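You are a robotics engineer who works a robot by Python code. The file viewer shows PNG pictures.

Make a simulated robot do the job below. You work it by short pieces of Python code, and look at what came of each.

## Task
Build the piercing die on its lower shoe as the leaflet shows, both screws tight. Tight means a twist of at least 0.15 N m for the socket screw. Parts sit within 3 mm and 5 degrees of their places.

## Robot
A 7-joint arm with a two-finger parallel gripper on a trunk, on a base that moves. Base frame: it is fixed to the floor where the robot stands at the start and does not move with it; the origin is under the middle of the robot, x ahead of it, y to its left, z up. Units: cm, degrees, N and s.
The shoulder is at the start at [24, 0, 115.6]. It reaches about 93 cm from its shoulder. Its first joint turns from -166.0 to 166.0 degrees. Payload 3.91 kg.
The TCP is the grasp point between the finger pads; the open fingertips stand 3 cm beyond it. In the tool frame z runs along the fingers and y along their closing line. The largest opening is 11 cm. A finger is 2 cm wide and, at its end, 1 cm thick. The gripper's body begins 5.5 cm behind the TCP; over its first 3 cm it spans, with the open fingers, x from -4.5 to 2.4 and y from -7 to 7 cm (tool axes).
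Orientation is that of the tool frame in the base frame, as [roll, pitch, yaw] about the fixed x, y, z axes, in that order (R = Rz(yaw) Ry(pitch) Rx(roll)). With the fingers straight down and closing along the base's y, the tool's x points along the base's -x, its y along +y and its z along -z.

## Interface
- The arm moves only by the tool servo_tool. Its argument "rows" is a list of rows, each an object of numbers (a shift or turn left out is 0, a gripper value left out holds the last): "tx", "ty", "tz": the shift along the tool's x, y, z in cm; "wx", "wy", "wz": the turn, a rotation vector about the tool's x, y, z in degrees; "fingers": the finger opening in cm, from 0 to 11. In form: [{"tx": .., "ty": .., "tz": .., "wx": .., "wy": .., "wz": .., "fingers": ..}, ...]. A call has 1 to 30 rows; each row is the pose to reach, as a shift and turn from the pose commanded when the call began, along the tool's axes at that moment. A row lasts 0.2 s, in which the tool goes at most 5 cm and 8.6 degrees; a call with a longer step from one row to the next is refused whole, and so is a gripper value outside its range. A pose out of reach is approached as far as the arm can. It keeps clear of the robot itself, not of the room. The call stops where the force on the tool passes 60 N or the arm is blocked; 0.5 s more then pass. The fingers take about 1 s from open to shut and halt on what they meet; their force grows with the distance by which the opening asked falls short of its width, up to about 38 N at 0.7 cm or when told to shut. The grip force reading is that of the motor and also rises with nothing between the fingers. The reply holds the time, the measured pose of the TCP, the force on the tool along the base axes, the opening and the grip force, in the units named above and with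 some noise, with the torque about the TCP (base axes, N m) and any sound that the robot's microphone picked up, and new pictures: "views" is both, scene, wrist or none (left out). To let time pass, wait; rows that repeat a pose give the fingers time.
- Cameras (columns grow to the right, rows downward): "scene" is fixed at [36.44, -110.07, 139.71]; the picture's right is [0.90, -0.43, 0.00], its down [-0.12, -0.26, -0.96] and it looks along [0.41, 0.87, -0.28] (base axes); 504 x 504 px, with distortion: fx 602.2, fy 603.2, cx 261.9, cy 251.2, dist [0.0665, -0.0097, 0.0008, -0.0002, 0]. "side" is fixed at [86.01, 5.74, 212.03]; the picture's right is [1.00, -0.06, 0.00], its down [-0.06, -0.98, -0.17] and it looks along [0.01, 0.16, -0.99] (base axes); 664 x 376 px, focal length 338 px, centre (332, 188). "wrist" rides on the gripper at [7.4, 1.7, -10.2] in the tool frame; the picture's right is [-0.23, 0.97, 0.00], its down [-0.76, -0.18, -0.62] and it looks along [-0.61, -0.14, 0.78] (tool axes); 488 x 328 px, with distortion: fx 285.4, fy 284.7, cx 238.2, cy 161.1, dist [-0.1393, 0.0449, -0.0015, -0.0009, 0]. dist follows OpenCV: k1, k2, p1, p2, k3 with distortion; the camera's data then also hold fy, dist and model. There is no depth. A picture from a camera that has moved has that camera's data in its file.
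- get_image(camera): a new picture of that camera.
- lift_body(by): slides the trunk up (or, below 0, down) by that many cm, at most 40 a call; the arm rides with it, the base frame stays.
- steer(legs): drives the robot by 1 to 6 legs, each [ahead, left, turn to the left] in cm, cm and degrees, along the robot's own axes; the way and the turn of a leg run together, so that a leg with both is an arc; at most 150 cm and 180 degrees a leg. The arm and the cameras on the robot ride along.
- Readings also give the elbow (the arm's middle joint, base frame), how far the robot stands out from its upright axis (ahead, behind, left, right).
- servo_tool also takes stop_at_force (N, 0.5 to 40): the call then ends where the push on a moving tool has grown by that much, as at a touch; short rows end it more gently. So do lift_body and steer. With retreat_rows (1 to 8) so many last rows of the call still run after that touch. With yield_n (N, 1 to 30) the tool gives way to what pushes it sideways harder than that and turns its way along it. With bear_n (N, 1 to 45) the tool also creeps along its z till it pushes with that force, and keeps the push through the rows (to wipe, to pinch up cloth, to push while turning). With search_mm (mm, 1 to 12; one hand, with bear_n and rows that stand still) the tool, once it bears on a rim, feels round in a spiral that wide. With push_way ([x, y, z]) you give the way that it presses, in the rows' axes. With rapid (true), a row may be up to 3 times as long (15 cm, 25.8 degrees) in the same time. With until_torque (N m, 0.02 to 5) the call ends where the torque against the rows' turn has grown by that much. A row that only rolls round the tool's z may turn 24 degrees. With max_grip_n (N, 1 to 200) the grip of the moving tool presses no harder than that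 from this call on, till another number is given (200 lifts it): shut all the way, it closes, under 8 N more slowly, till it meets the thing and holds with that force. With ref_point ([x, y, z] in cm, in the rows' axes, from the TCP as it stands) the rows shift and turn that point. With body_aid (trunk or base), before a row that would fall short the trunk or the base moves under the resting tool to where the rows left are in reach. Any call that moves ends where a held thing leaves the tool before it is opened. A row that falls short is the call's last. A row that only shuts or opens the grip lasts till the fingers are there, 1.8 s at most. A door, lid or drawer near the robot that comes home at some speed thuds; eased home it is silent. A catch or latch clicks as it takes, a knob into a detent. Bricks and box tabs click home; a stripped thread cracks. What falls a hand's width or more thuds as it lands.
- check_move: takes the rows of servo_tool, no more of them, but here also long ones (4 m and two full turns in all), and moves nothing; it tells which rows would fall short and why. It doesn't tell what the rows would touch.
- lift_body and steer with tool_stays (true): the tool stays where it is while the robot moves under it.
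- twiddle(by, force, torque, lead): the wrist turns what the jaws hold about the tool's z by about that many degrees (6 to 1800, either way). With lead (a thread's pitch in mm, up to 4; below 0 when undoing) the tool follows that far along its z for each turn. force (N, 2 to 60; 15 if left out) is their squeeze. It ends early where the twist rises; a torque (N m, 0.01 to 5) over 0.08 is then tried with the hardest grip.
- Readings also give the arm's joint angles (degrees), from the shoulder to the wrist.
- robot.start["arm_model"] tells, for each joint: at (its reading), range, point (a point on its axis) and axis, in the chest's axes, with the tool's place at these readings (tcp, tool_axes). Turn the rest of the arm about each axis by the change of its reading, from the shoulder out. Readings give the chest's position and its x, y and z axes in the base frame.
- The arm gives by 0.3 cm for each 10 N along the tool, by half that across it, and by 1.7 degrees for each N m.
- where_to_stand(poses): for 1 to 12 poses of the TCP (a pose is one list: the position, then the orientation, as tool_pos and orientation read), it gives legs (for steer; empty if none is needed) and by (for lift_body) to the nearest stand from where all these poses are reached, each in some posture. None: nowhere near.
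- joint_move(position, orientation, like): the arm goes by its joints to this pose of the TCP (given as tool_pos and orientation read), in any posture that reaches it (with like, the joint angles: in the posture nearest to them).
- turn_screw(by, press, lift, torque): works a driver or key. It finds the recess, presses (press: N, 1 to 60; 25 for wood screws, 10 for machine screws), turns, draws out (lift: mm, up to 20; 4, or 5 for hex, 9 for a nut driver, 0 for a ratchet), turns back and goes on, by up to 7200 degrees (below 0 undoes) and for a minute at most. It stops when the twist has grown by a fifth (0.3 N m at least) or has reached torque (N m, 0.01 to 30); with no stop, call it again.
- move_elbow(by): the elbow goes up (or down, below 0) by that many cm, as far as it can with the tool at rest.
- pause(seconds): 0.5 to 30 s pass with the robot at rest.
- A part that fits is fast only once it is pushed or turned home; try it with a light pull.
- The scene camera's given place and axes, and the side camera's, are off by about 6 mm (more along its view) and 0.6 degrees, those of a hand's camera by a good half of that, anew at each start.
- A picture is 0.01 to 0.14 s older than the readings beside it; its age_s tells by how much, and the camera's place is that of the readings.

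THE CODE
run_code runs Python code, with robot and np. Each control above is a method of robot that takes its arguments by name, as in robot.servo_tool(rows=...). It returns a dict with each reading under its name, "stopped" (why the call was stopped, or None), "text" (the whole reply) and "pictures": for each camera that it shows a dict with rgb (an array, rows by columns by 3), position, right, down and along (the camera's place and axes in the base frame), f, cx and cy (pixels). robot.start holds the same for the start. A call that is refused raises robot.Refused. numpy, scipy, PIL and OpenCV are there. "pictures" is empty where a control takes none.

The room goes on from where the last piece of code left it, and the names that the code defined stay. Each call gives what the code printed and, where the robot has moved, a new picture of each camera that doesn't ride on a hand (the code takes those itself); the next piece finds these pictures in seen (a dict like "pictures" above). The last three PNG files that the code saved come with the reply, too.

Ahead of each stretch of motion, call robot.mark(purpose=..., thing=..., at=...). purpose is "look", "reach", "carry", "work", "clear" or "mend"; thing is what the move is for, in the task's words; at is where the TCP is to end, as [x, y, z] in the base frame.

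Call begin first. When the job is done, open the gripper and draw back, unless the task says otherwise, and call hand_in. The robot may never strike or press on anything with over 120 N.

Request:
begin()

```text
The code runs in /workdir/runs/start0.
time: 0.0
tool_pos: [38.45, 26.88, 116.39]
orientation: [179.9, 0.1, -180.0]
force: [-0.2, -0.2, 0.8]
ft_torque: [0.04, 0.02, -0.01]
width: 10.99
gripper_force: 0.0
joint angles: [17.9, 121.9, -63.3, 129.2, 130.7, -87.8, 118.3]
elbow: [53.14, -6.14, 135.84]
trunk travel left (down, up): [-67.1, 1.2]
robot x, y, heading: [-0.12, -0.38, -0.1]
stands out: [61.2, 34.0, 34.0, 34.0]
chest position: [13.93, 0.03, 115.58]
chest axes: [[1.0, 0.0, 0.0], [0.0, 1.0, 0.0], [0.0, 0.0, 1.0]]
at 0 s; pictures: scene, side
```

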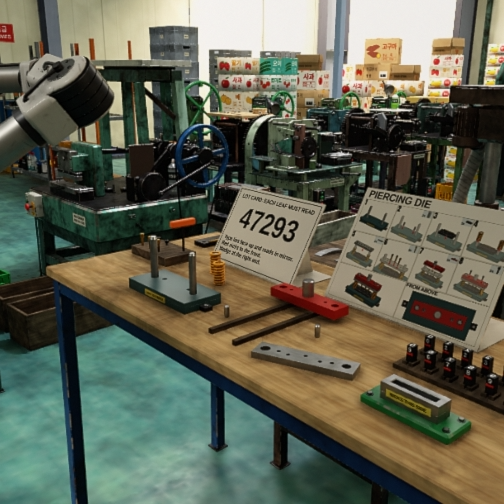

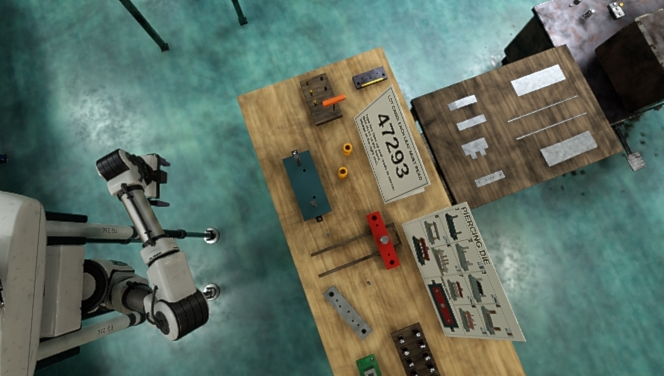

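```python
import cv2, pickle
from PIL import Image
print(robot.start.keys())
print(robot.start['arm_model'])
P={}
for c in ['scene','side','wrist']:
    r=robot.get_image(camera=c)
    P[c]=r['pictures'][c]
    print(c,{k:v for k,v in P[c].items() if k!='rgb'})
def crop(img,box,s,name):
    im=Image.fromarray(img).crop(box)
    im=im.resize((int(im.width*s),int(im.height*s)),Image.LANCZOS); im.save(name)
crop(P['scene']['rgb'],(320,175,504,360),6,'a.png')
crop(P['side']['rgb'],(390,190,540,350),6,'b.png')
crop(P['wrist']['rgb'],(0,0,488,328),2,'c.png')
```

```text
dict_keys(['stopped', 'text', 'time', 'tool_pos', 'orientation', 'force', 'ft_torque', 'width', 'gripper_force', 'joint angles', 'elbow', 'trunk travel left (down, up)', 'robot x, y, heading', 'stands out', 'chest position', 'chest axes', 'pictures', 'arm_model'])
{'at': [17.92, 121.92, -63.26, 129.25, 130.67, -87.77, 118.28], 'range': [[-164.0, 164.0], [-66.0, 124.0], [-147.0, 147.0], [2.0, 147.0], [-164.0, 164.0], [-115.0, 115.0], [-172.0, 172.0]], 'point': [[10.0, 0.0, 10.0], [10.0, 0.0, 0.0], [18.72, -2.82, 5.71], [39.25, -6.15, 20.38], [36.11, 5.34, 22.23], [24.51, 26.88, 21.29], [24.51, 26.88, 14.29]], 'axis': [[0.0, 0.0, -1.0], [-0.3077, -0.9515, 0.0], [0.8076, -0.2612, 0.5287], [-0.5877, -0.2829, 0.758], [-0.4735, 0.88, -0.0387], [0.8806, 0.4738, -0.0001], [-0.0001, 0.0001, -1.0]], 'slides': [False, False, False, False, False, False, False], 'tcp': [24.51, 26.88, 0.79], 'tool_axes': [[-1.0, -0.0001, 0.0001], [-0.0001, 1.0, 0.0001], [-0.0001, 0.0001, -1.0]]}
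scene {'position': array([  36.44, -110.07,  139.71]), 'right': array([ 0.9044, -0.4267,  0.    ]), 'down': array([-0.1212, -0.2569, -0.9588]), 'along': array([ 0.4091,  0.8671, -0.2841]), 'f': 602.2, 'cx': 261.9, 'cy': 251.2, 'fy': 603.2, 'dist': array([ 0.0665, -0.0097,  0.0008, -0.0002,  0.    ]), 'model': 'radial', 'age_s': 0.051}
side {'position': array([ 86.01,   5.74, 212.03]), 'right': array([ 0.9981, -0.0611,  0.    ]), 'down': array([-0.0603, -0.9844, -0.1652]), 'along': array([ 0.0101,  0.1649, -0.9863]), 'f': 338.2, 'cx': 332.0, 'cy': 188.0, 'age_s': 0.033}
wrist {'position': array([ 31.1 ,  28.69, 126.57]), 'right': array([2.278e-01, 9.737e-01, 3.000e-04]), 'down': array([ 0.7606, -0.1782,  0.6244]), 'along': array([ 0.608 , -0.142 , -0.7812]), 'f': 285.4, 'cx': 238.2, 'cy': 161.1, 'fy': 284.7, 'dist': array([-0.1393,  0.0449, -0.0015, -0.0009,  0.    ]), 'model': 'radial', 'age_s': 0.034}
at 0 s; pictures: a.png, b.png, c.png
```

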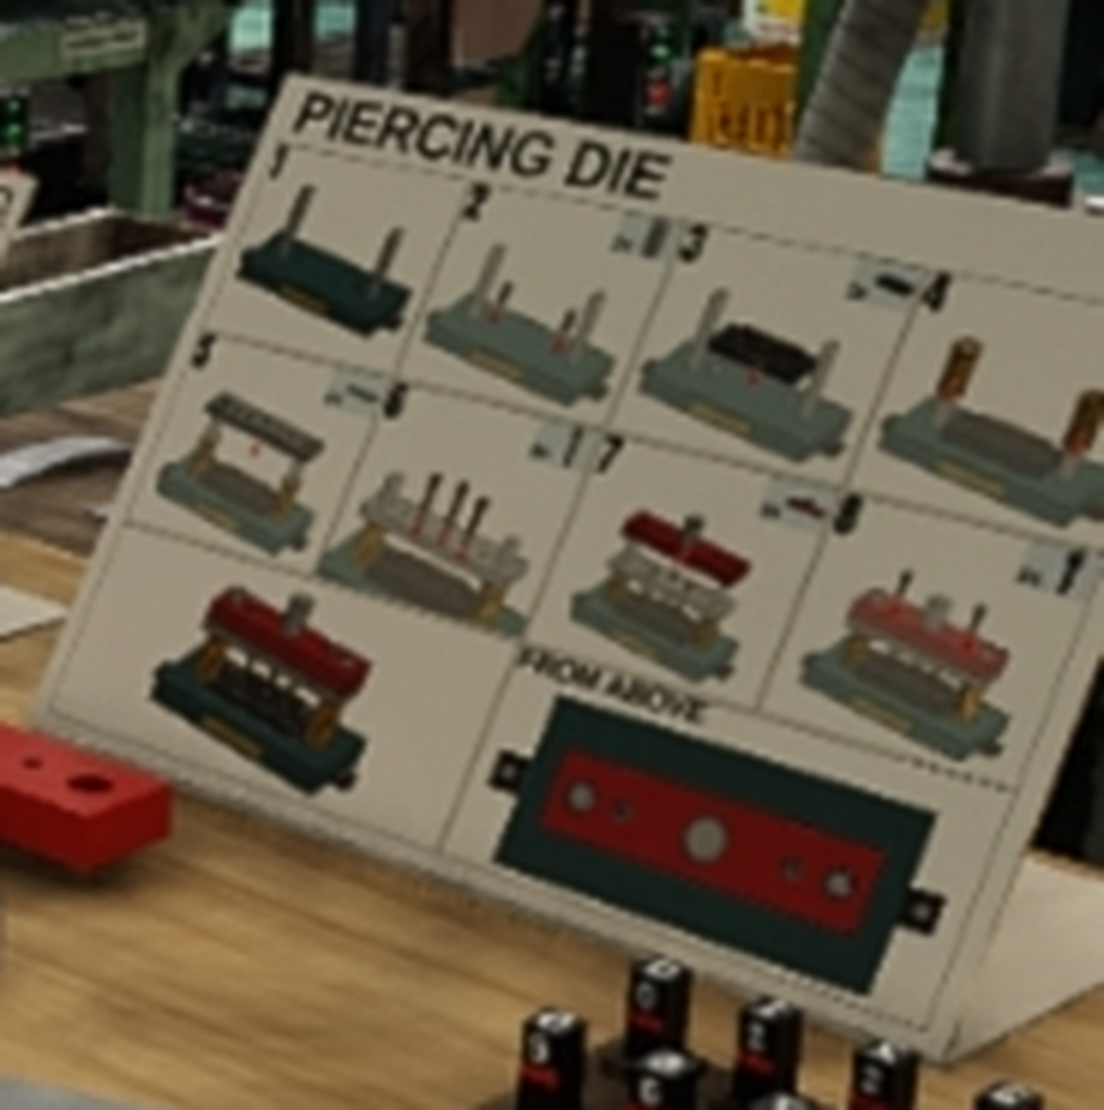

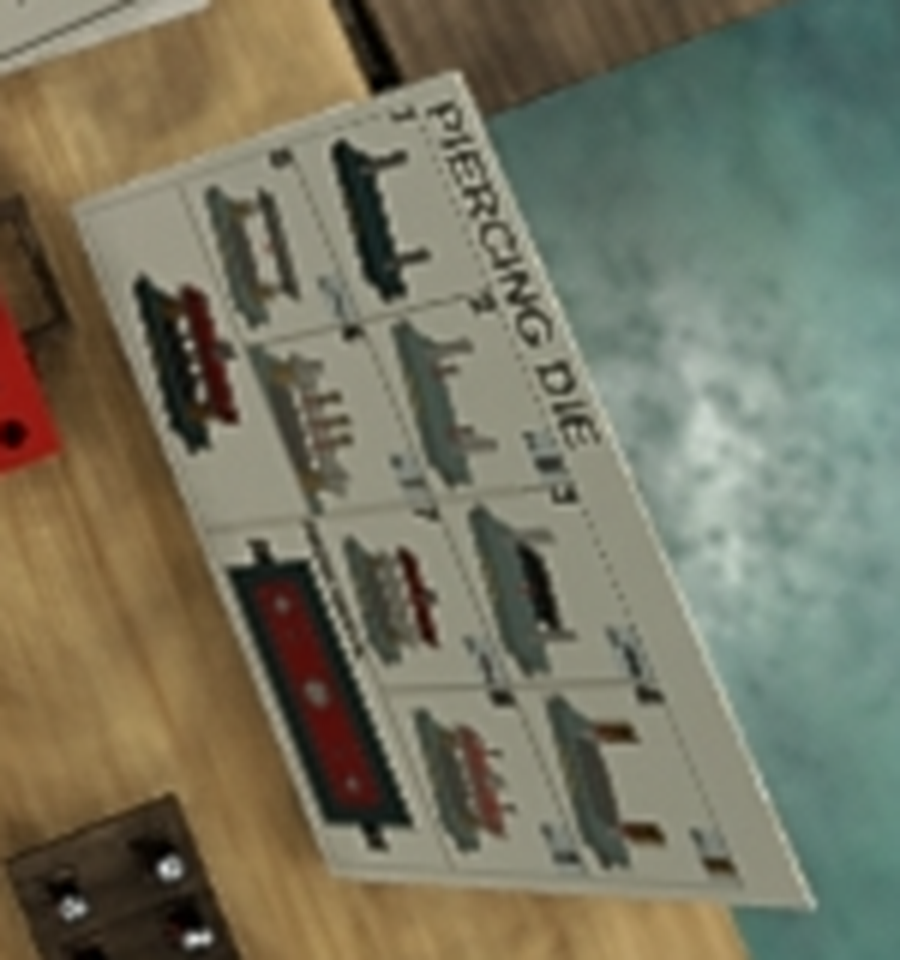

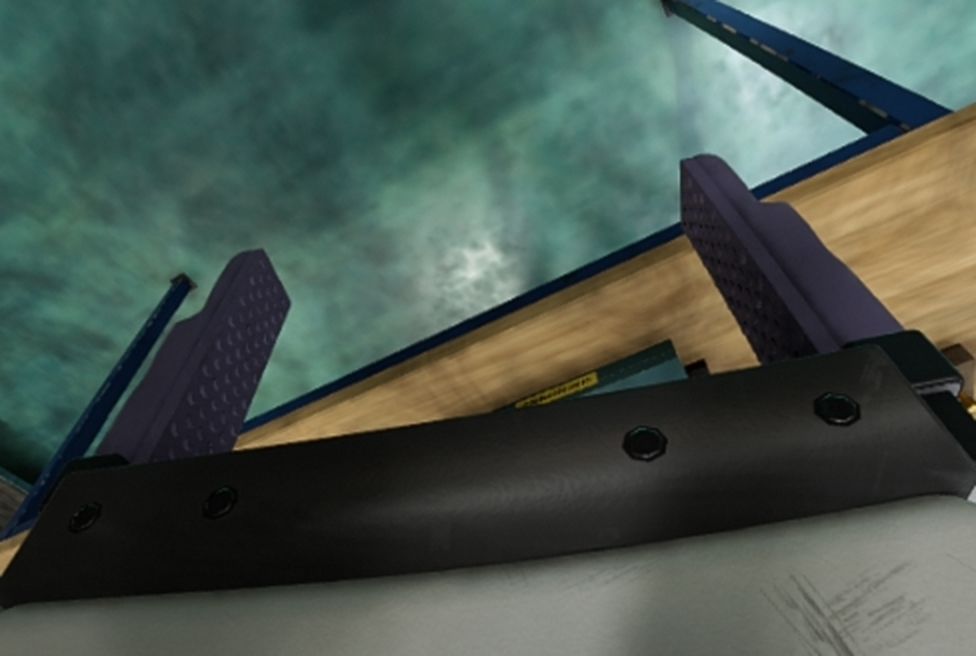

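```python
def avg(c,n=8):
    ims=[]
    for i in range(n):
        r=robot.get_image(camera=c); ims.append(r['pictures'][c]['rgb'].astype(float))
    p=dict(r['pictures'][c]); p['rgb']=np.clip(np.mean(ims,0)+.5,0,255).astype(np.uint8); return p
S0=avg('scene'); T0=avg('side')
print(robot.get_image(camera='side')['text'])
crop(S0['rgb'],(110,200,380,400),5,'a.png')
crop(T0['rgb'],(270,50,440,230),7,'b.png')
crop(T0['rgb'],(290,196,470,376),7,'c.png')
```

```text
taken
at 0 s; pictures: a.png, b.png, c.png
```

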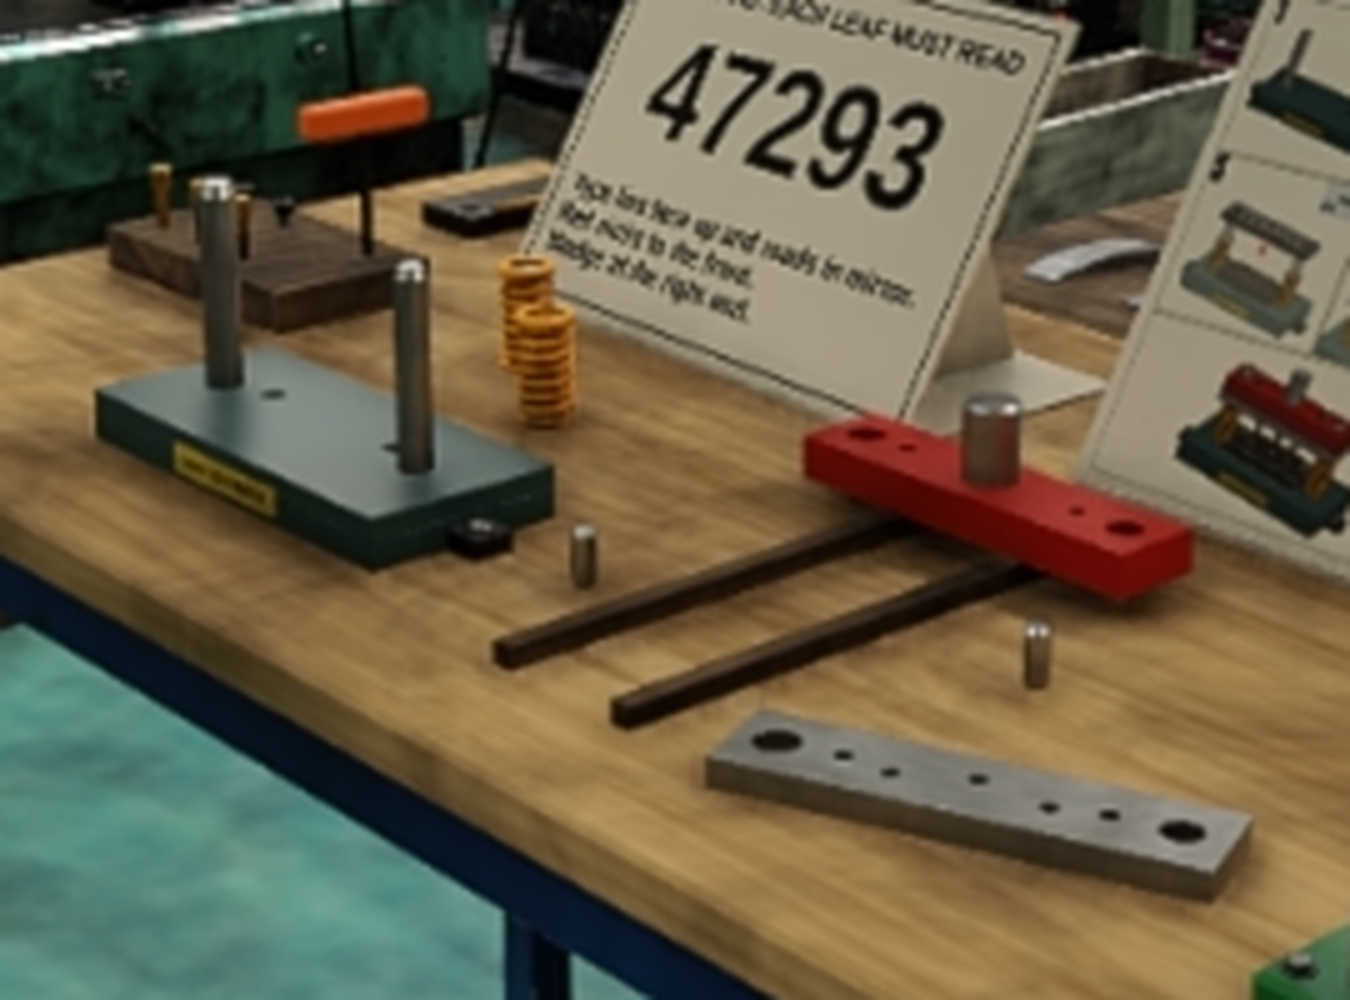

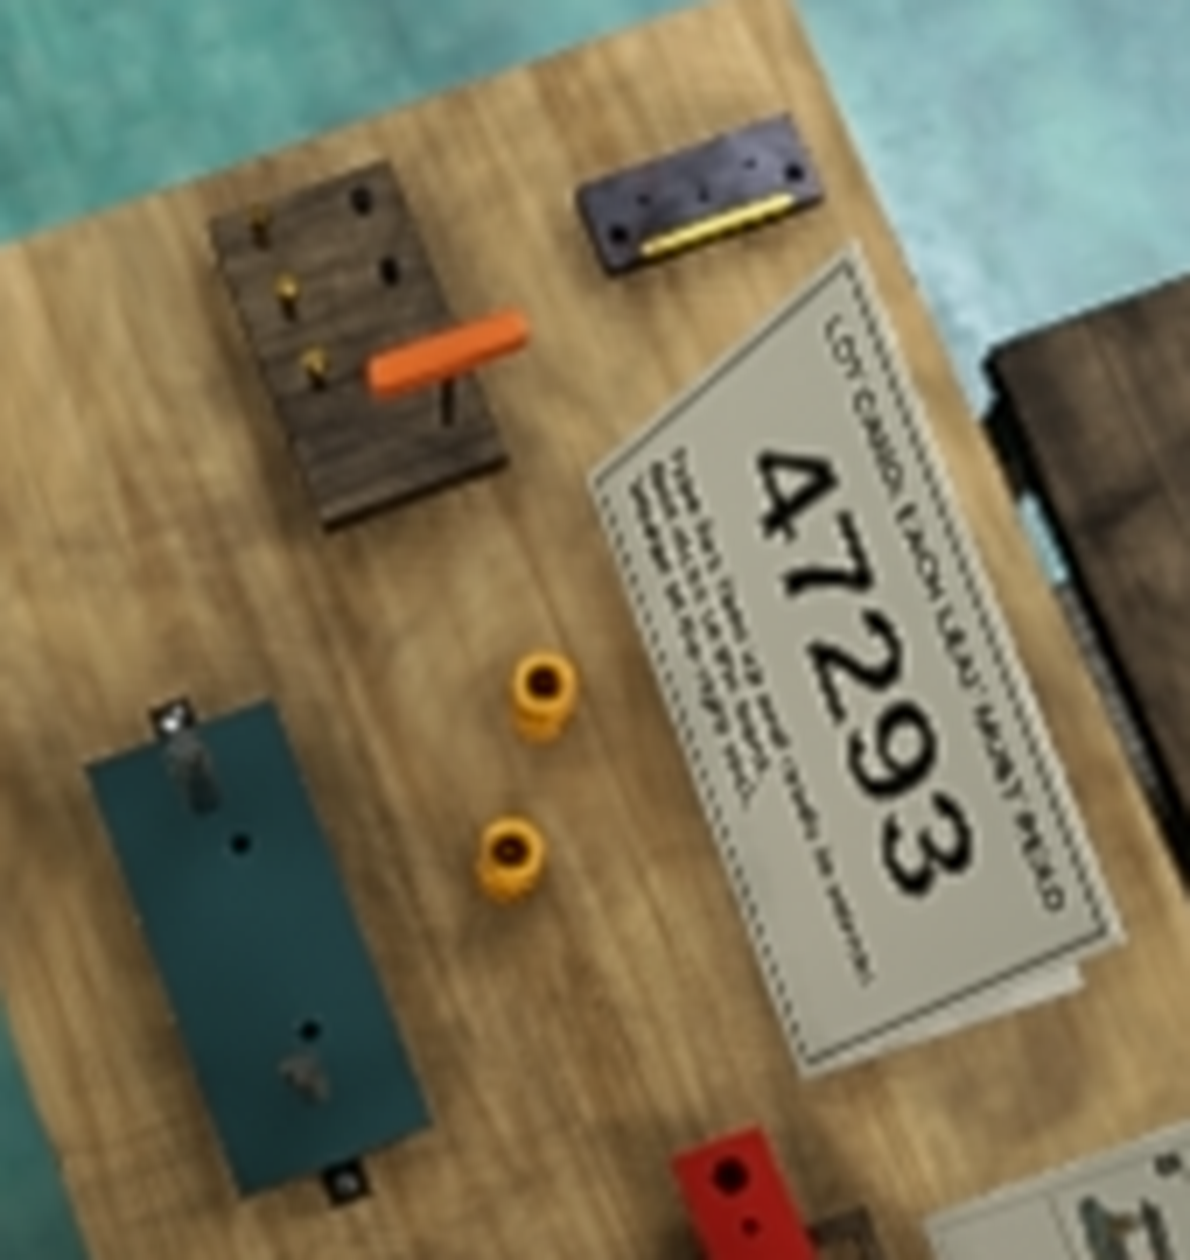

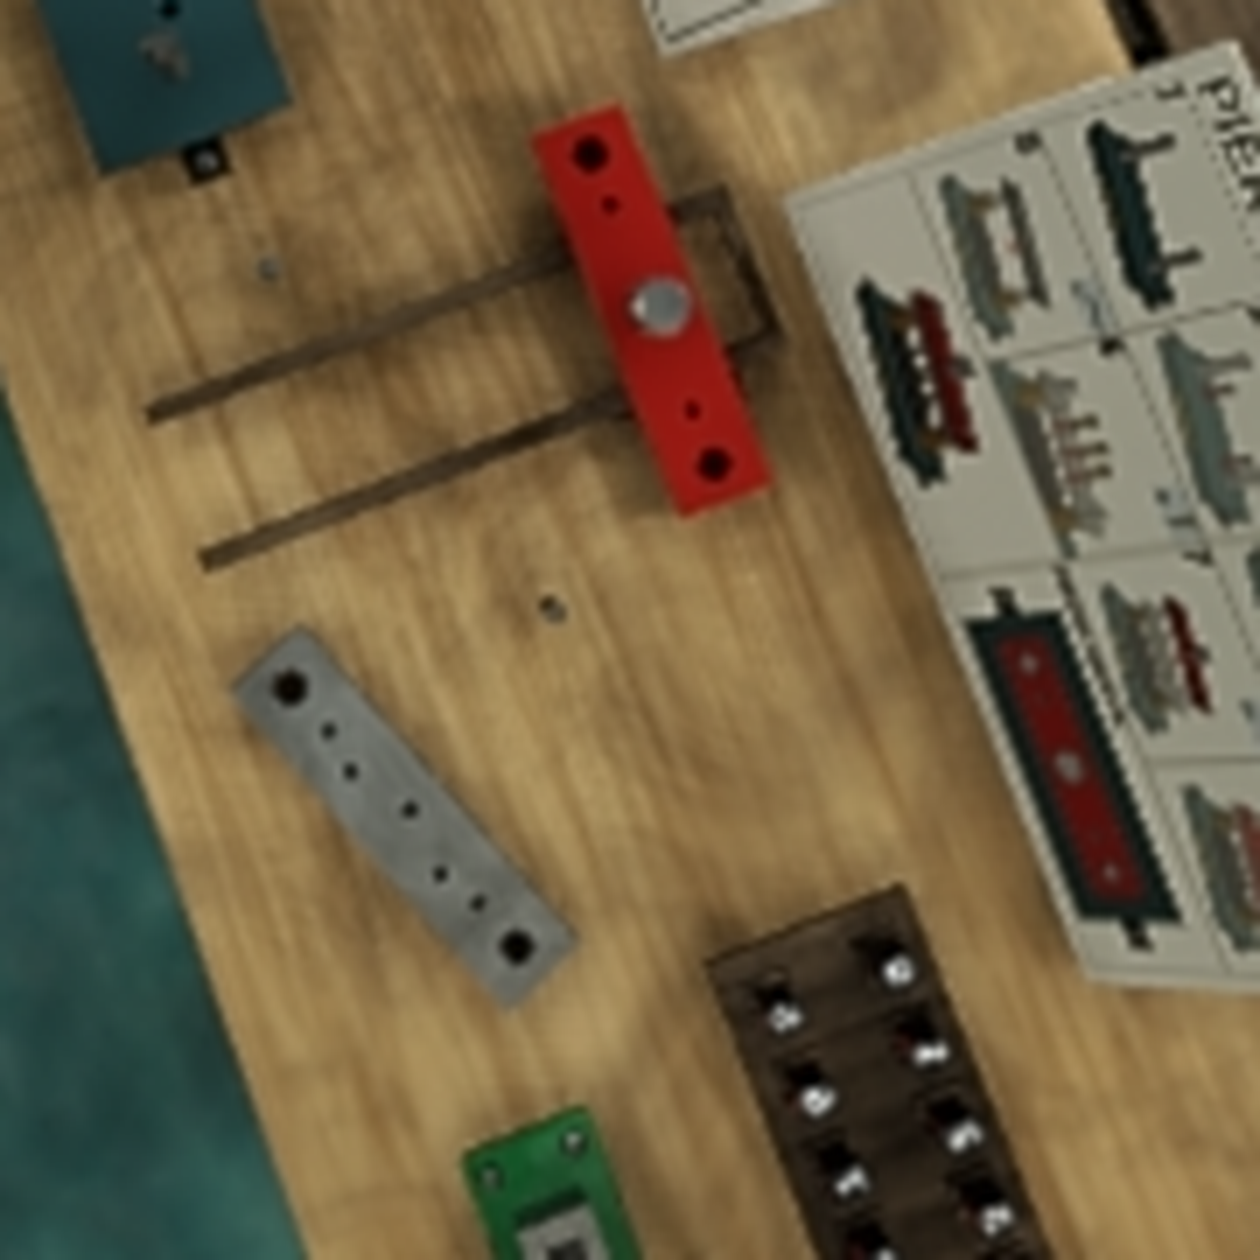

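```python
from scipy.spatial.transform import Rotation as Rot
from scipy.optimize import least_squares
np.set_printoptions(precision=2,suppress=True,linewidth=160)
def KD(p):
    K=np.array([[p['f'],0,p['cx']],[0,p.get('fy',p['f']),p['cy']],[0,0,1.]]); D=np.array(p.get('dist',np.zeros(5)),float); return K,D
def Rc(p): return np.array([p['right'],p['down'],p['along']]).T
def ray(p,uv):
    K,D=KD(p)
    x=cv2.undistortPointsIter(np.array([[uv]],float),K,D,None,None,(3,50,1e-9))[0,0] if hasattr(cv2,'undistortPointsIter') else cv2.undistortPoints(np.array([[uv]],float),K,D)[0,0]
    d=Rc(p)@np.array([x[0],x[1],1]); return np.array(p['position'],float),d/np.linalg.norm(d)
def proj(p,X):
    K,D=KD(p); X=np.atleast_2d(np.array(X,float)); c=(X-p['position'])@Rc(p)
    x=c[:,0]/c[:,2]; y=c[:,1]/c[:,2]; r2=x*x+y*y; k=1+D[0]*r2+D[1]*r2*r2+D[4]*r2**3
    xd=x*k+2*D[2]*x*y+D[3]*(r2+2*x*x); yd=y*k+D[2]*(r2+2*y*y)+2*D[3]*x*y
    return np.stack([K[0,0]*xd+K[0,2],K[1,1]*yd+K[1,2]],1)
def onz(p,uv,z):
    o,d=ray(p,uv); return o+d*(z-o[2])/d[2]
def tri(obs):
    A=np.zeros((3,3));b=np.zeros(3);rs=[ray(p,uv) for p,uv in obs]
    for o,d in rs:
        M=np.eye(3)-np.outer(d,d);A+=M;b+=M@o
    X=np.linalg.solve(A,b); return X,[round(float(np.linalg.norm(np.cross(X-o,d))),2) for o,d in rs]
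sa=lambda X,Y:(110+X/5-.5,200+Y/5-.5)
tb=lambda X,Y:(270+X/7-.5,50+Y/7-.5)
tc=lambda X,Y:(290+X/7-.5,196+Y/7-.5)
F={'shoe_FL':(sa(97,391),tb(86,767)),'shoe_FR':(sa(372,521),tb(244,1196)),'shoe_BR':(sa(553,463),tb(433,1124)),'shoe_BL':(sa(262,347),tb(271,699)),
'holeL':(sa(272,394),tb(240,844)),'holeR':(sa(394,447),tb(310,1030)),
'postLtop':(sa(215,184),tb(184,753)),'postRtop':(sa(410,266),tb(297,1068)),
'spr1':(sa(527,265),tb(544,681)),'spr2':(sa(547,314),tb(510,849)),
'dow1':(sa(583,529),tc(267,268)),'dow2':(sa(1038,627),tc(555,612)),
'redH1':(sa(866,433),tc(590,153)),'redH2':(sa(1126,527),tc(713,464)),'redShank':(sa(992,404),tc(663,306)),
'grH1':(sa(778,740),tc(289,688)),'grH2':(sa(1182,831),tc(516,946)),'grmid':(sa(978,779),tc(409,809)),
'p1':(sa(160,169),tb(258,218)),'p3':(sa(243,199),tb(315,359)),'keybase':(sa(368,253),tb(446,422)),'keytop':(sa(364,102),tb(449,352)),'scr2':(sa(284,203),tb(389,268)),
'dieH':(sa(468,208),tb(619,234)),'blockFR':(sa(275,293),tb(324,517))}
X0={}
for k,(a,b) in F.items():
    X,e=tri([(S0,a),(T0,b)]); X0[k]=X; print(k,X,e)
```

```text
shoe_FL [68.82 38.63 88.57] [0.32, 0.32]
shoe_FR [76.09 15.22 88.47] [0.42, 0.42]
shoe_BR [86.21 18.34 88.67] [0.36, 0.36]
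shoe_BL [78.73 41.86 88.6 ] [0.52, 0.52]
holeL [76.81 33.9  88.7 ] [0.39, 0.39]
holeR [79.99 23.7  88.68] [0.41, 0.41]
postLtop [75.04 36.16 99.55] [0.42, 0.42]
postRtop [79.88 20.37 98.88] [0.27, 0.27]
spr1 [93.53 41.   91.62] [0.27, 0.27]
spr2 [91.18 32.07 91.64] [0.23, 0.23]
dow1 [84.34  9.84 88.61] [0.36, 0.36]
dow2 [97.86 -8.22 88.41] [0.37, 0.37]
redH1 [101.42  14.73  89.08] [0.37, 0.37]
redH2 [106.41  -1.38  89.06] [0.34, 0.34]
redShank [103.95   6.67  92.79] [0.39, 0.39]
grH1 [ 84.18 -11.27  87.26] [0.38, 0.38]
grH2 [ 94.73 -24.32  87.11] [0.41, 0.41]
grmid [ 89.84 -17.48  87.17] [0.41, 0.41]
p1 [79.77 67.66 92.28] [0.3, 0.3]
p3 [82.52 59.42 92.12] [0.2, 0.2]
keybase [89.36 56.92 88.59] [0.26, 0.26]
keytop [89.47 56.83 97.89] [0.27, 0.27]
scr2 [86.77 65.51 89.86] [0.23, 0.23]
dieH [99.76 68.   87.38] [0.32, 0.32]
blockFR [82.27 51.98 88.38] [0.37, 0.37]
at 0 s; pictures: none, as the robot has not moved
```

```python
crop(S0['rgb'],(200,170,350,300),8,'a.png')
crop(T0['rgb'],(0,130,240,376),5,'b.png')
# leaflet rectified from both
def rect(img,pts,W,H):
    M=cv2.getPerspectiveTransform(np.float32(pts),np.float32([[0,0],[W,0],[W,H],[0,H]]))
    return cv2.warpPerspective(img,M,(W,H),flags=cv2.INTER_LANCZOS4)
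f=lambda X,Y:(390+X/6-.5,190+Y/6-.5)
Image.fromarray(rect(T0['rgb'],[f(457,70),f(817,910),f(332,876),f(72,208)],1200,900)).save('c.png')
```

```text
at 0 s; pictures: a.png, b.png, c.png
```

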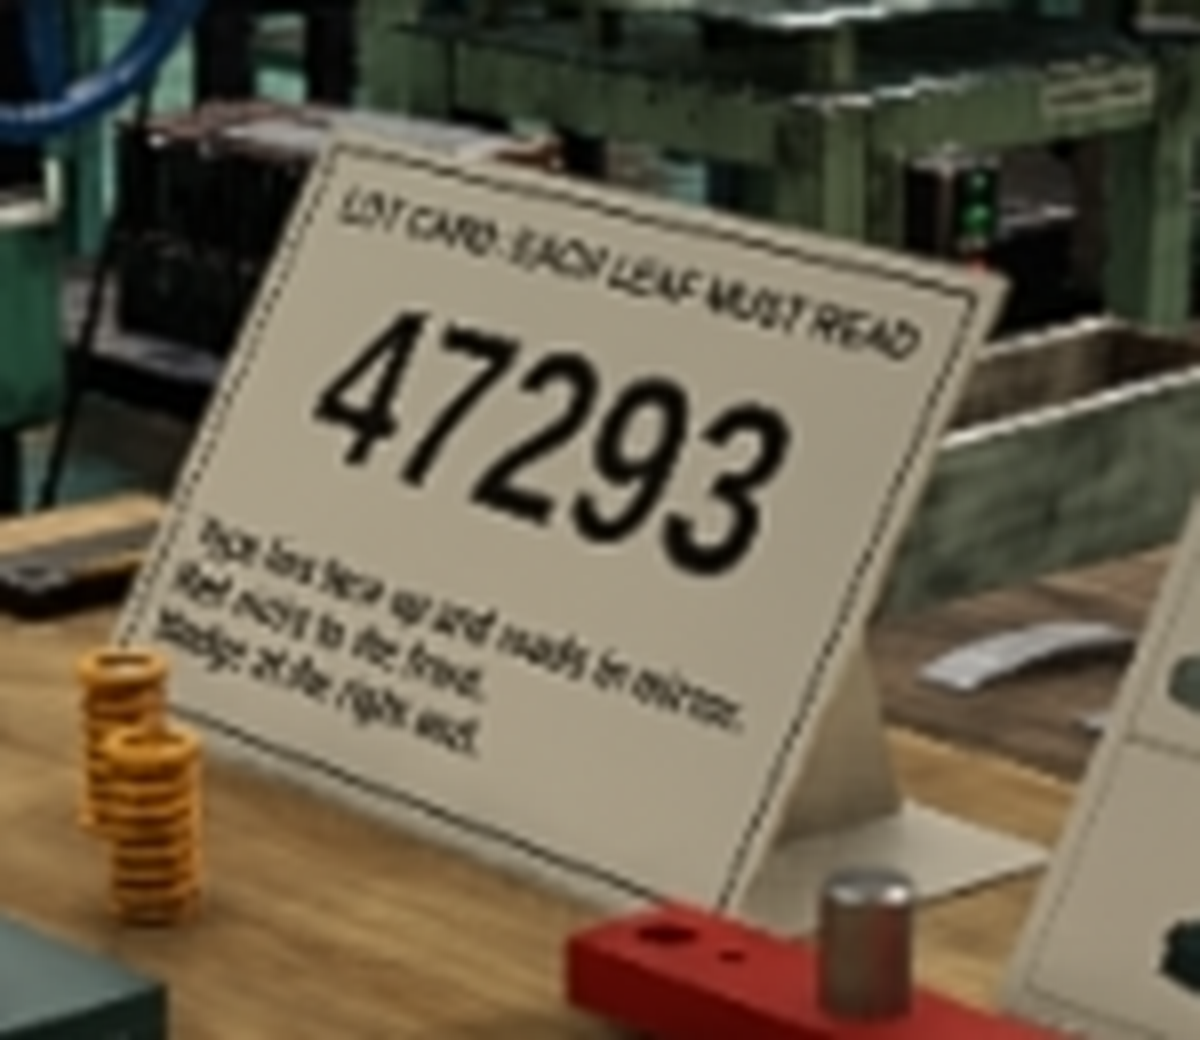

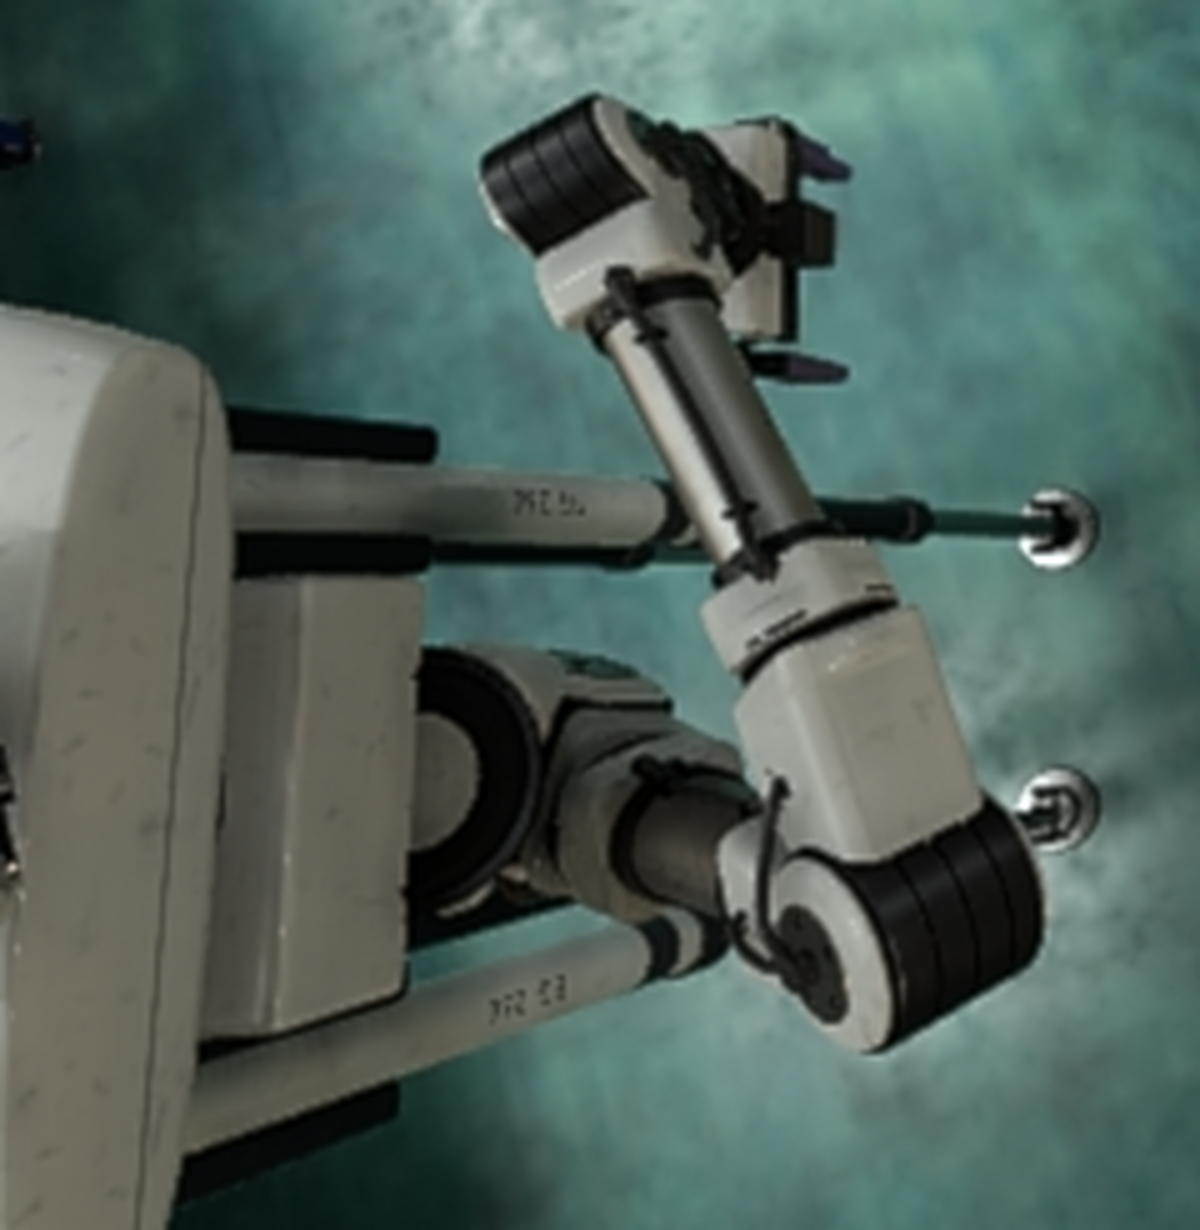

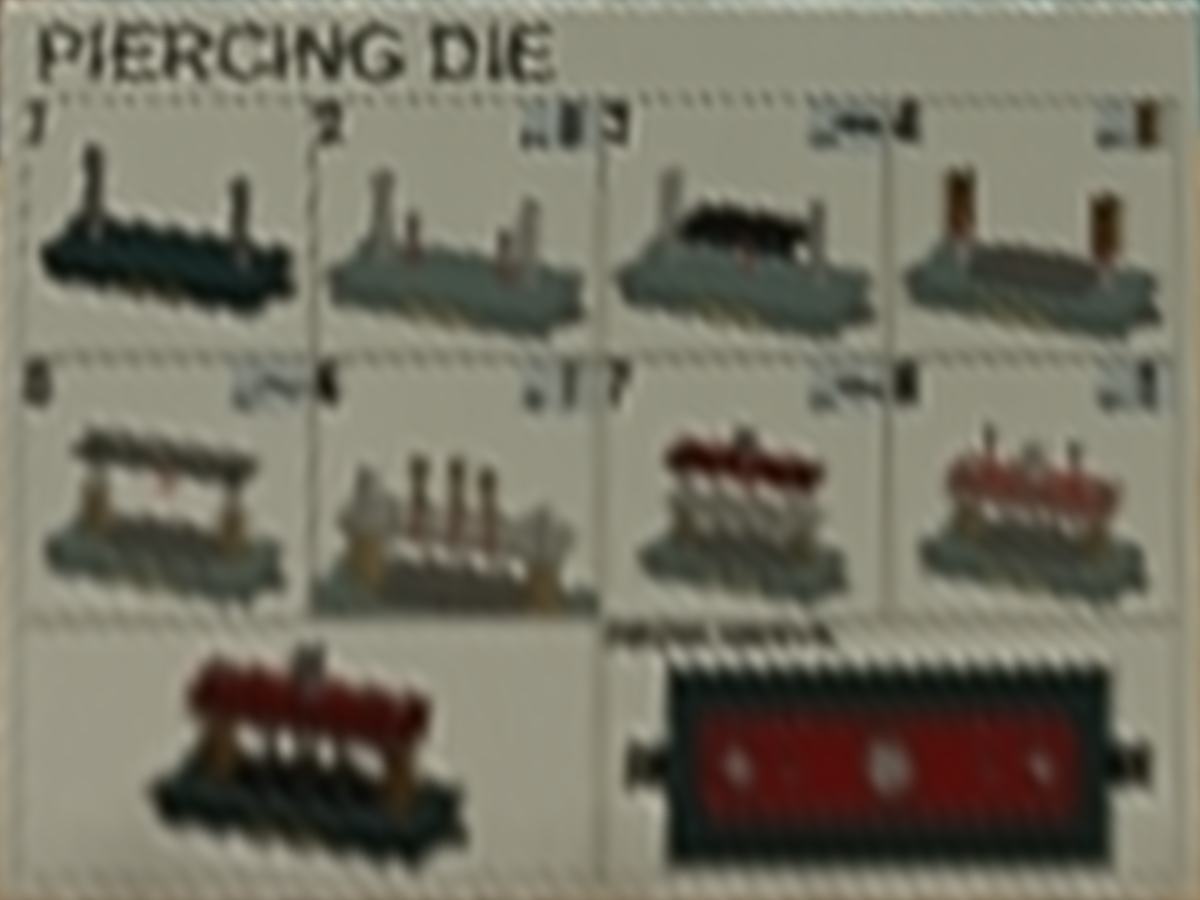

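```python
sc=lambda X,Y:(200+X/8-.5,170+Y/8-.5)
th=np.radians(17.3); U=np.array([np.sin(th),-np.cos(th),0]); V=np.array([np.cos(th),np.sin(th),0]); Z=np.array([0,0,1.])
O=np.mean([X0[k] for k in ['shoe_FL','shoe_FR','shoe_BR','shoe_BL']],0); O[2]=0
uv=lambda X:np.array([(X-O)@U,(X-O)@V,X[2]])
W=lambda u,v,z:O+u*U+v*V+z*Z
X0['cardTL']=tri([(S0,sc(330,125)),(T0,tb(855,238))])[0]
X0['cardTR']=tri([(S0,sc(1003,278)),(T0,tb(1126,941))])[0]
X0['cardBL']=onz(T0,tb(585,474),86); X0['cardBR']=onz(T0,tb(803,1080),86)
X0['leafTL']=tri([(S0,(320+288/6,175+73/6)),(T0,f(457,70))])[0]
X0['leafBL']=onz(T0,f(72,208),86)
for i,p in enumerate([(575,188),(790,113),(826,200),(609,272)]): X0['die%d'%i]=onz(T0,tb(*p),87.3)
for i,p in enumerate([(619,234),(794,173),(644,200),(704,193),(750,163),(641,250),(793,200)]): X0['dieh%d'%i]=onz(T0,tb(*p),87.3)
X0['edge1']=onz(T0,(237,96),86);X0['edge2']=onz(T0,tc(310,1260),86);X0['edge3']=onz(T0,(382,47),86)
X0['leg']=onz(S0,(216,448),0)
for k,X in X0.items(): print(k,X,uv(X))
def Rdown(yaw_x):  # tool x points along azimuth yaw_x
    a=np.radians(yaw_x); x=np.array([np.cos(a),np.sin(a),0]); z=-Z; return np.array([x,np.cross(z,x),z]).T
eul=lambda R:list(Rot.from_matrix(R).as_euler('xyz',degrees=True))
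poses=[list(W(-32,38,90))+eul(Rdown(197)),list(W(48,-2,90))+eul(Rdown(-52)),list(W(0,0,93))+eul(Rdown(-73)),list(W(29,19,93))+eul(Rdown(-73)),list(W(0,0,112))+eul(Rdown(197))]
print(robot.where_to_stand(poses=[[float(x) for x in p] for p in poses])['text'])
```

```text
shoe_FL [68.82 38.63 88.57] [-12.23  -5.24  88.57]
shoe_FR [76.09 15.22 88.47] [12.28 -5.26 88.47]
shoe_BR [86.21 18.34 88.67] [12.31  5.33 88.67]
shoe_BL [78.73 41.86 88.6 ] [-12.36   5.18  88.6 ]
holeL [76.81 33.9  88.7 ] [-5.34  0.99 88.7 ]
holeR [79.99 23.7  88.68] [ 5.35  0.99 88.68]
postLtop [75.04 36.16 99.55] [-8.03 -0.04 99.55]
postRtop [79.88 20.37 98.88] [ 8.49 -0.12 98.88]
spr1 [93.53 41.   91.62] [-7.15 19.05 91.62]
spr2 [91.18 32.07 91.64] [ 0.69 14.16 91.64]
dow1 [84.34  9.84 88.61] [19.87  1.02 88.61]
dow2 [97.86 -8.22 88.41] [41.13  8.55 88.41]
redH1 [101.42  14.73  89.08] [20.28 18.78 89.08]
redH2 [106.41  -1.38  89.06] [37.15 18.75 89.06]
redShank [103.95   6.67  92.79] [28.73 18.79 92.79]
grH1 [ 84.18 -11.27  87.26] [39.98 -5.41 87.26]
grH2 [ 94.73 -24.32  87.11] [55.58  0.78 87.11]
grmid [ 89.84 -17.48  87.17] [47.59 -1.86 87.17]
p1 [79.77 67.66 92.28] [-36.69  13.85  92.28]
p3 [82.52 59.42 92.12] [-28.01  14.02  92.12]
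keybase [89.36 56.92 88.59] [-23.58  19.81  88.59]
keytop [89.47 56.83 97.89] [-23.47  19.88  97.89]
scr2 [86.77 65.51 89.86] [-32.55  19.89  89.86]
dieH [99.76 68.   87.38] [-31.07  33.03  87.38]
blockFR [82.27 51.98 88.38] [-20.97  11.57  88.38]
cardTL [108.74  57.49 106.71] [-18.36  38.48 106.71]
cardTR [117.88  22.94 106.66] [ 17.35  36.94 106.66]
cardBL [97.25 54.36 86.  ] [-18.79  26.58  86.  ]
cardBR [106.47  19.63  86.  ] [17.11 25.06 86.  ]
leafTL [126.39  16.26 111.62] [ 26.25  43.07 111.62]
leafBL [112.22  11.65  86.  ] [26.44 28.17 86.  ]
die0 [97.79 70.84 87.3 ] [-34.37  31.99  87.3 ]
die1 [110.31  74.66  87.3 ] [-34.29  45.09  87.3 ]
die2 [111.89  69.25  87.3 ] [-28.65  44.98  87.3 ]
die3 [99.34 65.67 87.3 ] [-28.97  31.94  87.3 ]
dieh0 [100.06  67.91  87.3 ] [-30.9  33.3  87.3]
dieh1 [110.22  70.99  87.3 ] [-30.81  43.91  87.3 ]
dieh2 [101.63  69.88  87.3 ] [-32.31  35.37  87.3 ]
dieh3 [105.04  70.09  87.3 ] [-31.5  38.7  87.3]
dieh4 [107.79  71.75  87.3 ] [-32.26  41.82  87.3 ]
dieh5 [101.23  66.88  87.3 ] [-29.56  34.1   87.3 ]
dieh6 [110.03  69.36  87.3 ] [-29.32  43.24  87.3 ]
edge1 [52.02 65.97 86.  ] [-43.32 -13.15  86.  ]
edge2 [ 83.9  -38.83  86.  ] [ 66.21 -13.88  86.  ]
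edge3 [111.12  83.53  86.  ] [-42.52  48.5   86.  ]
leg [107.3   81.77   0.  ] [-41.97  44.33   0.  ]
legs: [[30.0, 22.5, 0.0], [0.0, 0.0, 15.0]]
by: -20.0
at 0 s; pictures: scene, side
```

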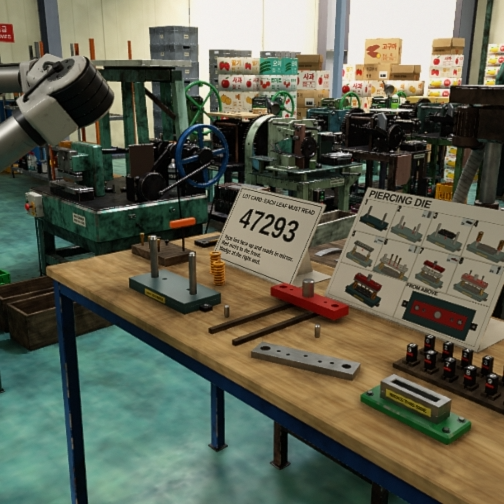

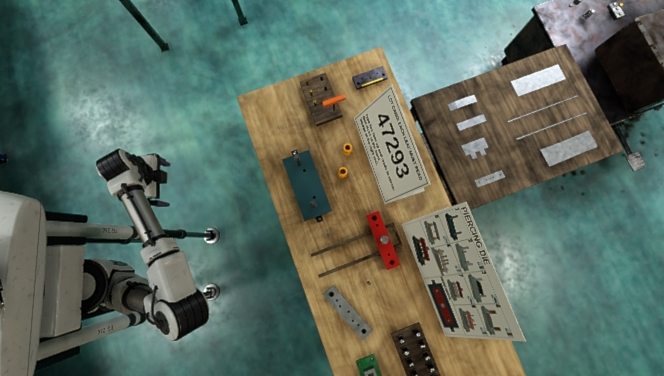

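```python
for i in range(5):
    r=robot.get_image(camera='wrist'); p=r['pictures']['wrist']; print([k for k in r],p['position'].tolist(),p['along'].tolist(),p['right'].tolist())
W0=avg('wrist')
crop(W0['rgb'],(30,110,170,250),7,'a.png')
crop(W0['rgb'],(320,60,460,200),7,'b.png')
print(robot.start['pictures'].keys())
```

```text
['stopped', 'text', 'taken', 'pictures'] [31.1, 28.69, 126.57] [0.608, -0.142, -0.7812] [0.2278, 0.9737, 0.0003]
['stopped', 'text', 'taken', 'pictures'] [31.1, 28.69, 126.57] [0.608, -0.142, -0.7812] [0.2278, 0.9737, 0.0003]
['stopped', 'text', 'taken', 'pictures'] [31.1, 28.69, 126.57] [0.608, -0.142, -0.7812] [0.2278, 0.9737, 0.0003]
['stopped', 'text', 'taken', 'pictures'] [31.1, 28.69, 126.57] [0.608, -0.142, -0.7812] [0.2278, 0.9737, 0.0003]
['stopped', 'text', 'taken', 'pictures'] [31.1, 28.69, 126.57] [0.608, -0.142, -0.7812] [0.2278, 0.9737, 0.0003]
dict_keys(['scene', 'wrist', 'side'])
at 0 s; pictures: a.png, b.png
```

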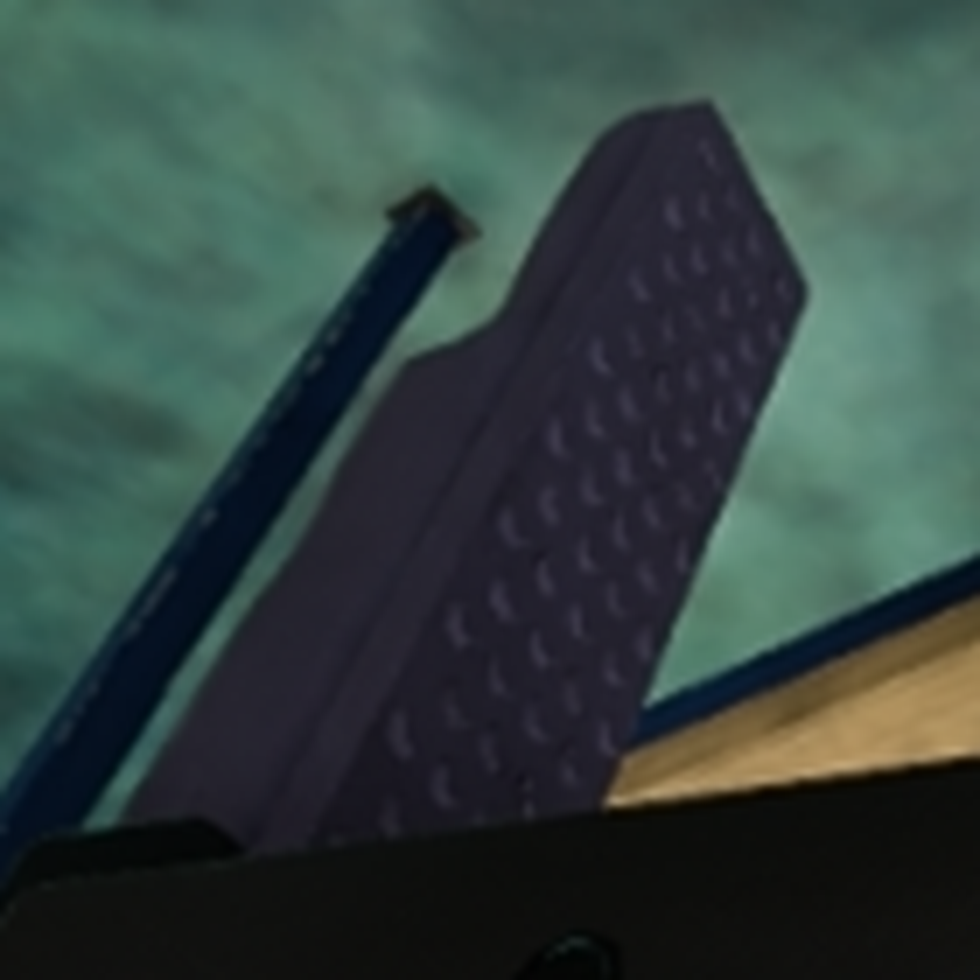

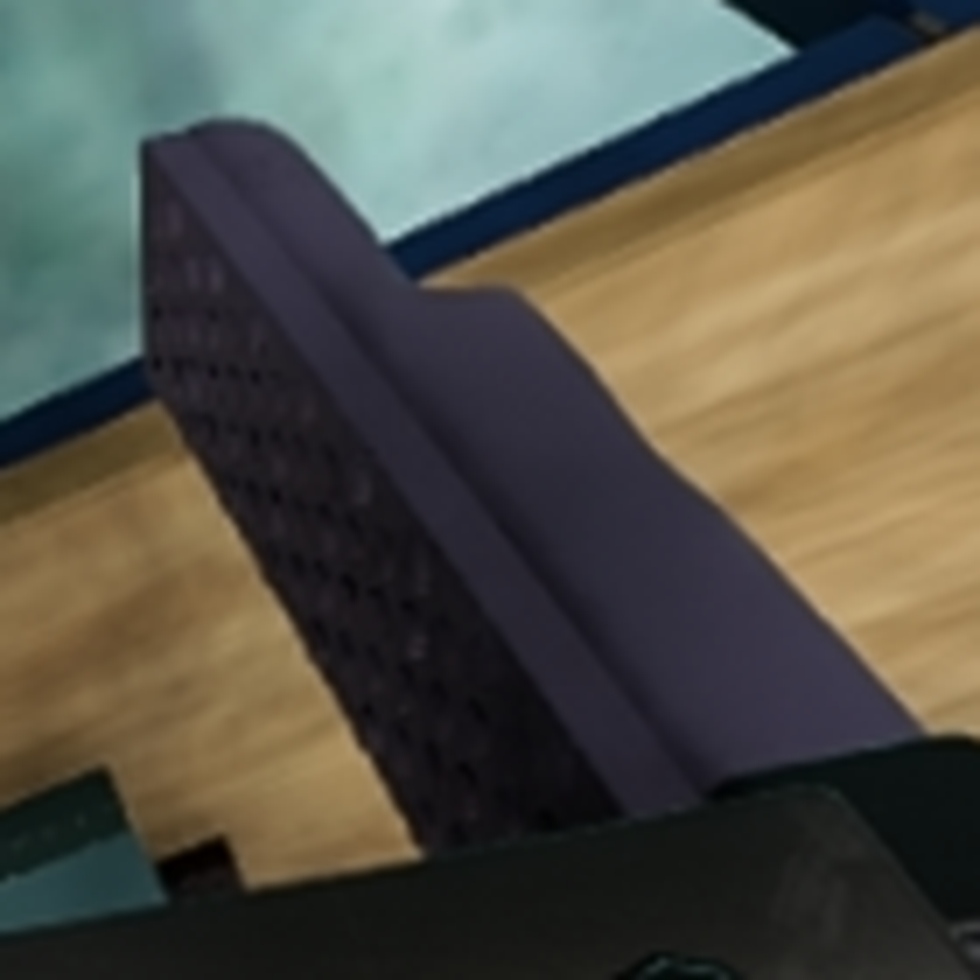

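```python
def ortho(M):
    u,s,vt=np.linalg.svd(M); return u@vt
Reul=lambda e:Rot.from_euler('xyz',e,degrees=True).as_matrix()
st=robot.start
print(st['tool_pos'],st['orientation'],st['pictures']['wrist']['position'])
Rt=ortho(np.array(st['arm_model']['tool_axes']).T); pt=np.array(st['chest position'])+np.array(st['arm_model']['tcp'])
Rtc0=Rt.T@ortho(Rc(W0)); ptc0=Rt.T@(W0['position']-pt); print(ptc0,Rtc0.T.tolist())
pT=dict(W0); pT['position']=ptc0; pT['right'],pT['down'],pT['along']=Rtc0.T
FING=[([1,-5.5,3],(30+709/7-.5,110+99/7-.5)),([-1,-5.5,3],(30+809/7-.5,110+293/7-.5)),([1,5.5,3],(320+141/7-.5,60+141/7-.5)),([-1,5.5,3],(320+146/7-.5,60+378/7-.5))]
for X,q in FING: print(proj(pT,X),np.array(q),onz(pT,q,3))
print(W(-16,-28,0))
robot.mark(purpose='reach',thing='dowel pin',at=[60.5,62.4,116.4])
r=robot.steer(legs=[[22,35.5,0]]); print(r['text']); LAST=r
```

```text
[38.45, 26.88, 116.39] [179.9, 0.1, -180.0] [ 31.1   28.69 126.57]
[  7.34   1.78 -10.2 ] [[-0.22792161620408394, 0.9736794526679596, -0.0002455995565225711], [-0.7604821203260677, -0.17817329395839585, -0.6244367237634121], [-0.6080449667017125, -0.1421358532258444, 0.7810753598062573]]
[[134.2  122.06]] [130.79 123.64] [ 0.95 -5.73  3.  ]
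[[149.08 150.76]] [145.07 151.36] [-0.99 -5.75  3.  ]
[[341.01  78.25]] [339.64  79.64] [0.94 5.43 3.  ]
[[341.83 113.02]] [340.36 113.5 ] [-1.01  5.42  3.  ]
[45.97 35.46  0.  ]
time: 3.3
tool_pos: [60.48, 61.53, 116.35]
orientation: [179.9, 0.1, -179.9]
force: [0.6, -0.1, 0.1]
ft_torque: [0.01, -0.01, 0.0]
width: 10.99
gripper_force: 0.0
joint angles: [17.9, 121.9, -63.3, 129.2, 130.7, -87.8, 118.3]
elbow: [75.21, 28.76, 136.09]
trunk travel left (down, up): [-67.1, 1.2]
robot x, y, heading: [22.2, 34.55, -0.1]
stands out: [61.1, 34.0, 34.0, 34.0]
chest position: [35.9, 34.67, 115.68]
chest axes: [[1.0, 0.0021, 0.0003], [-0.0021, 1.0, 0.0007], [-0.0003, -0.0007, 1.0]]
at 3 s; pictures: scene, side
```

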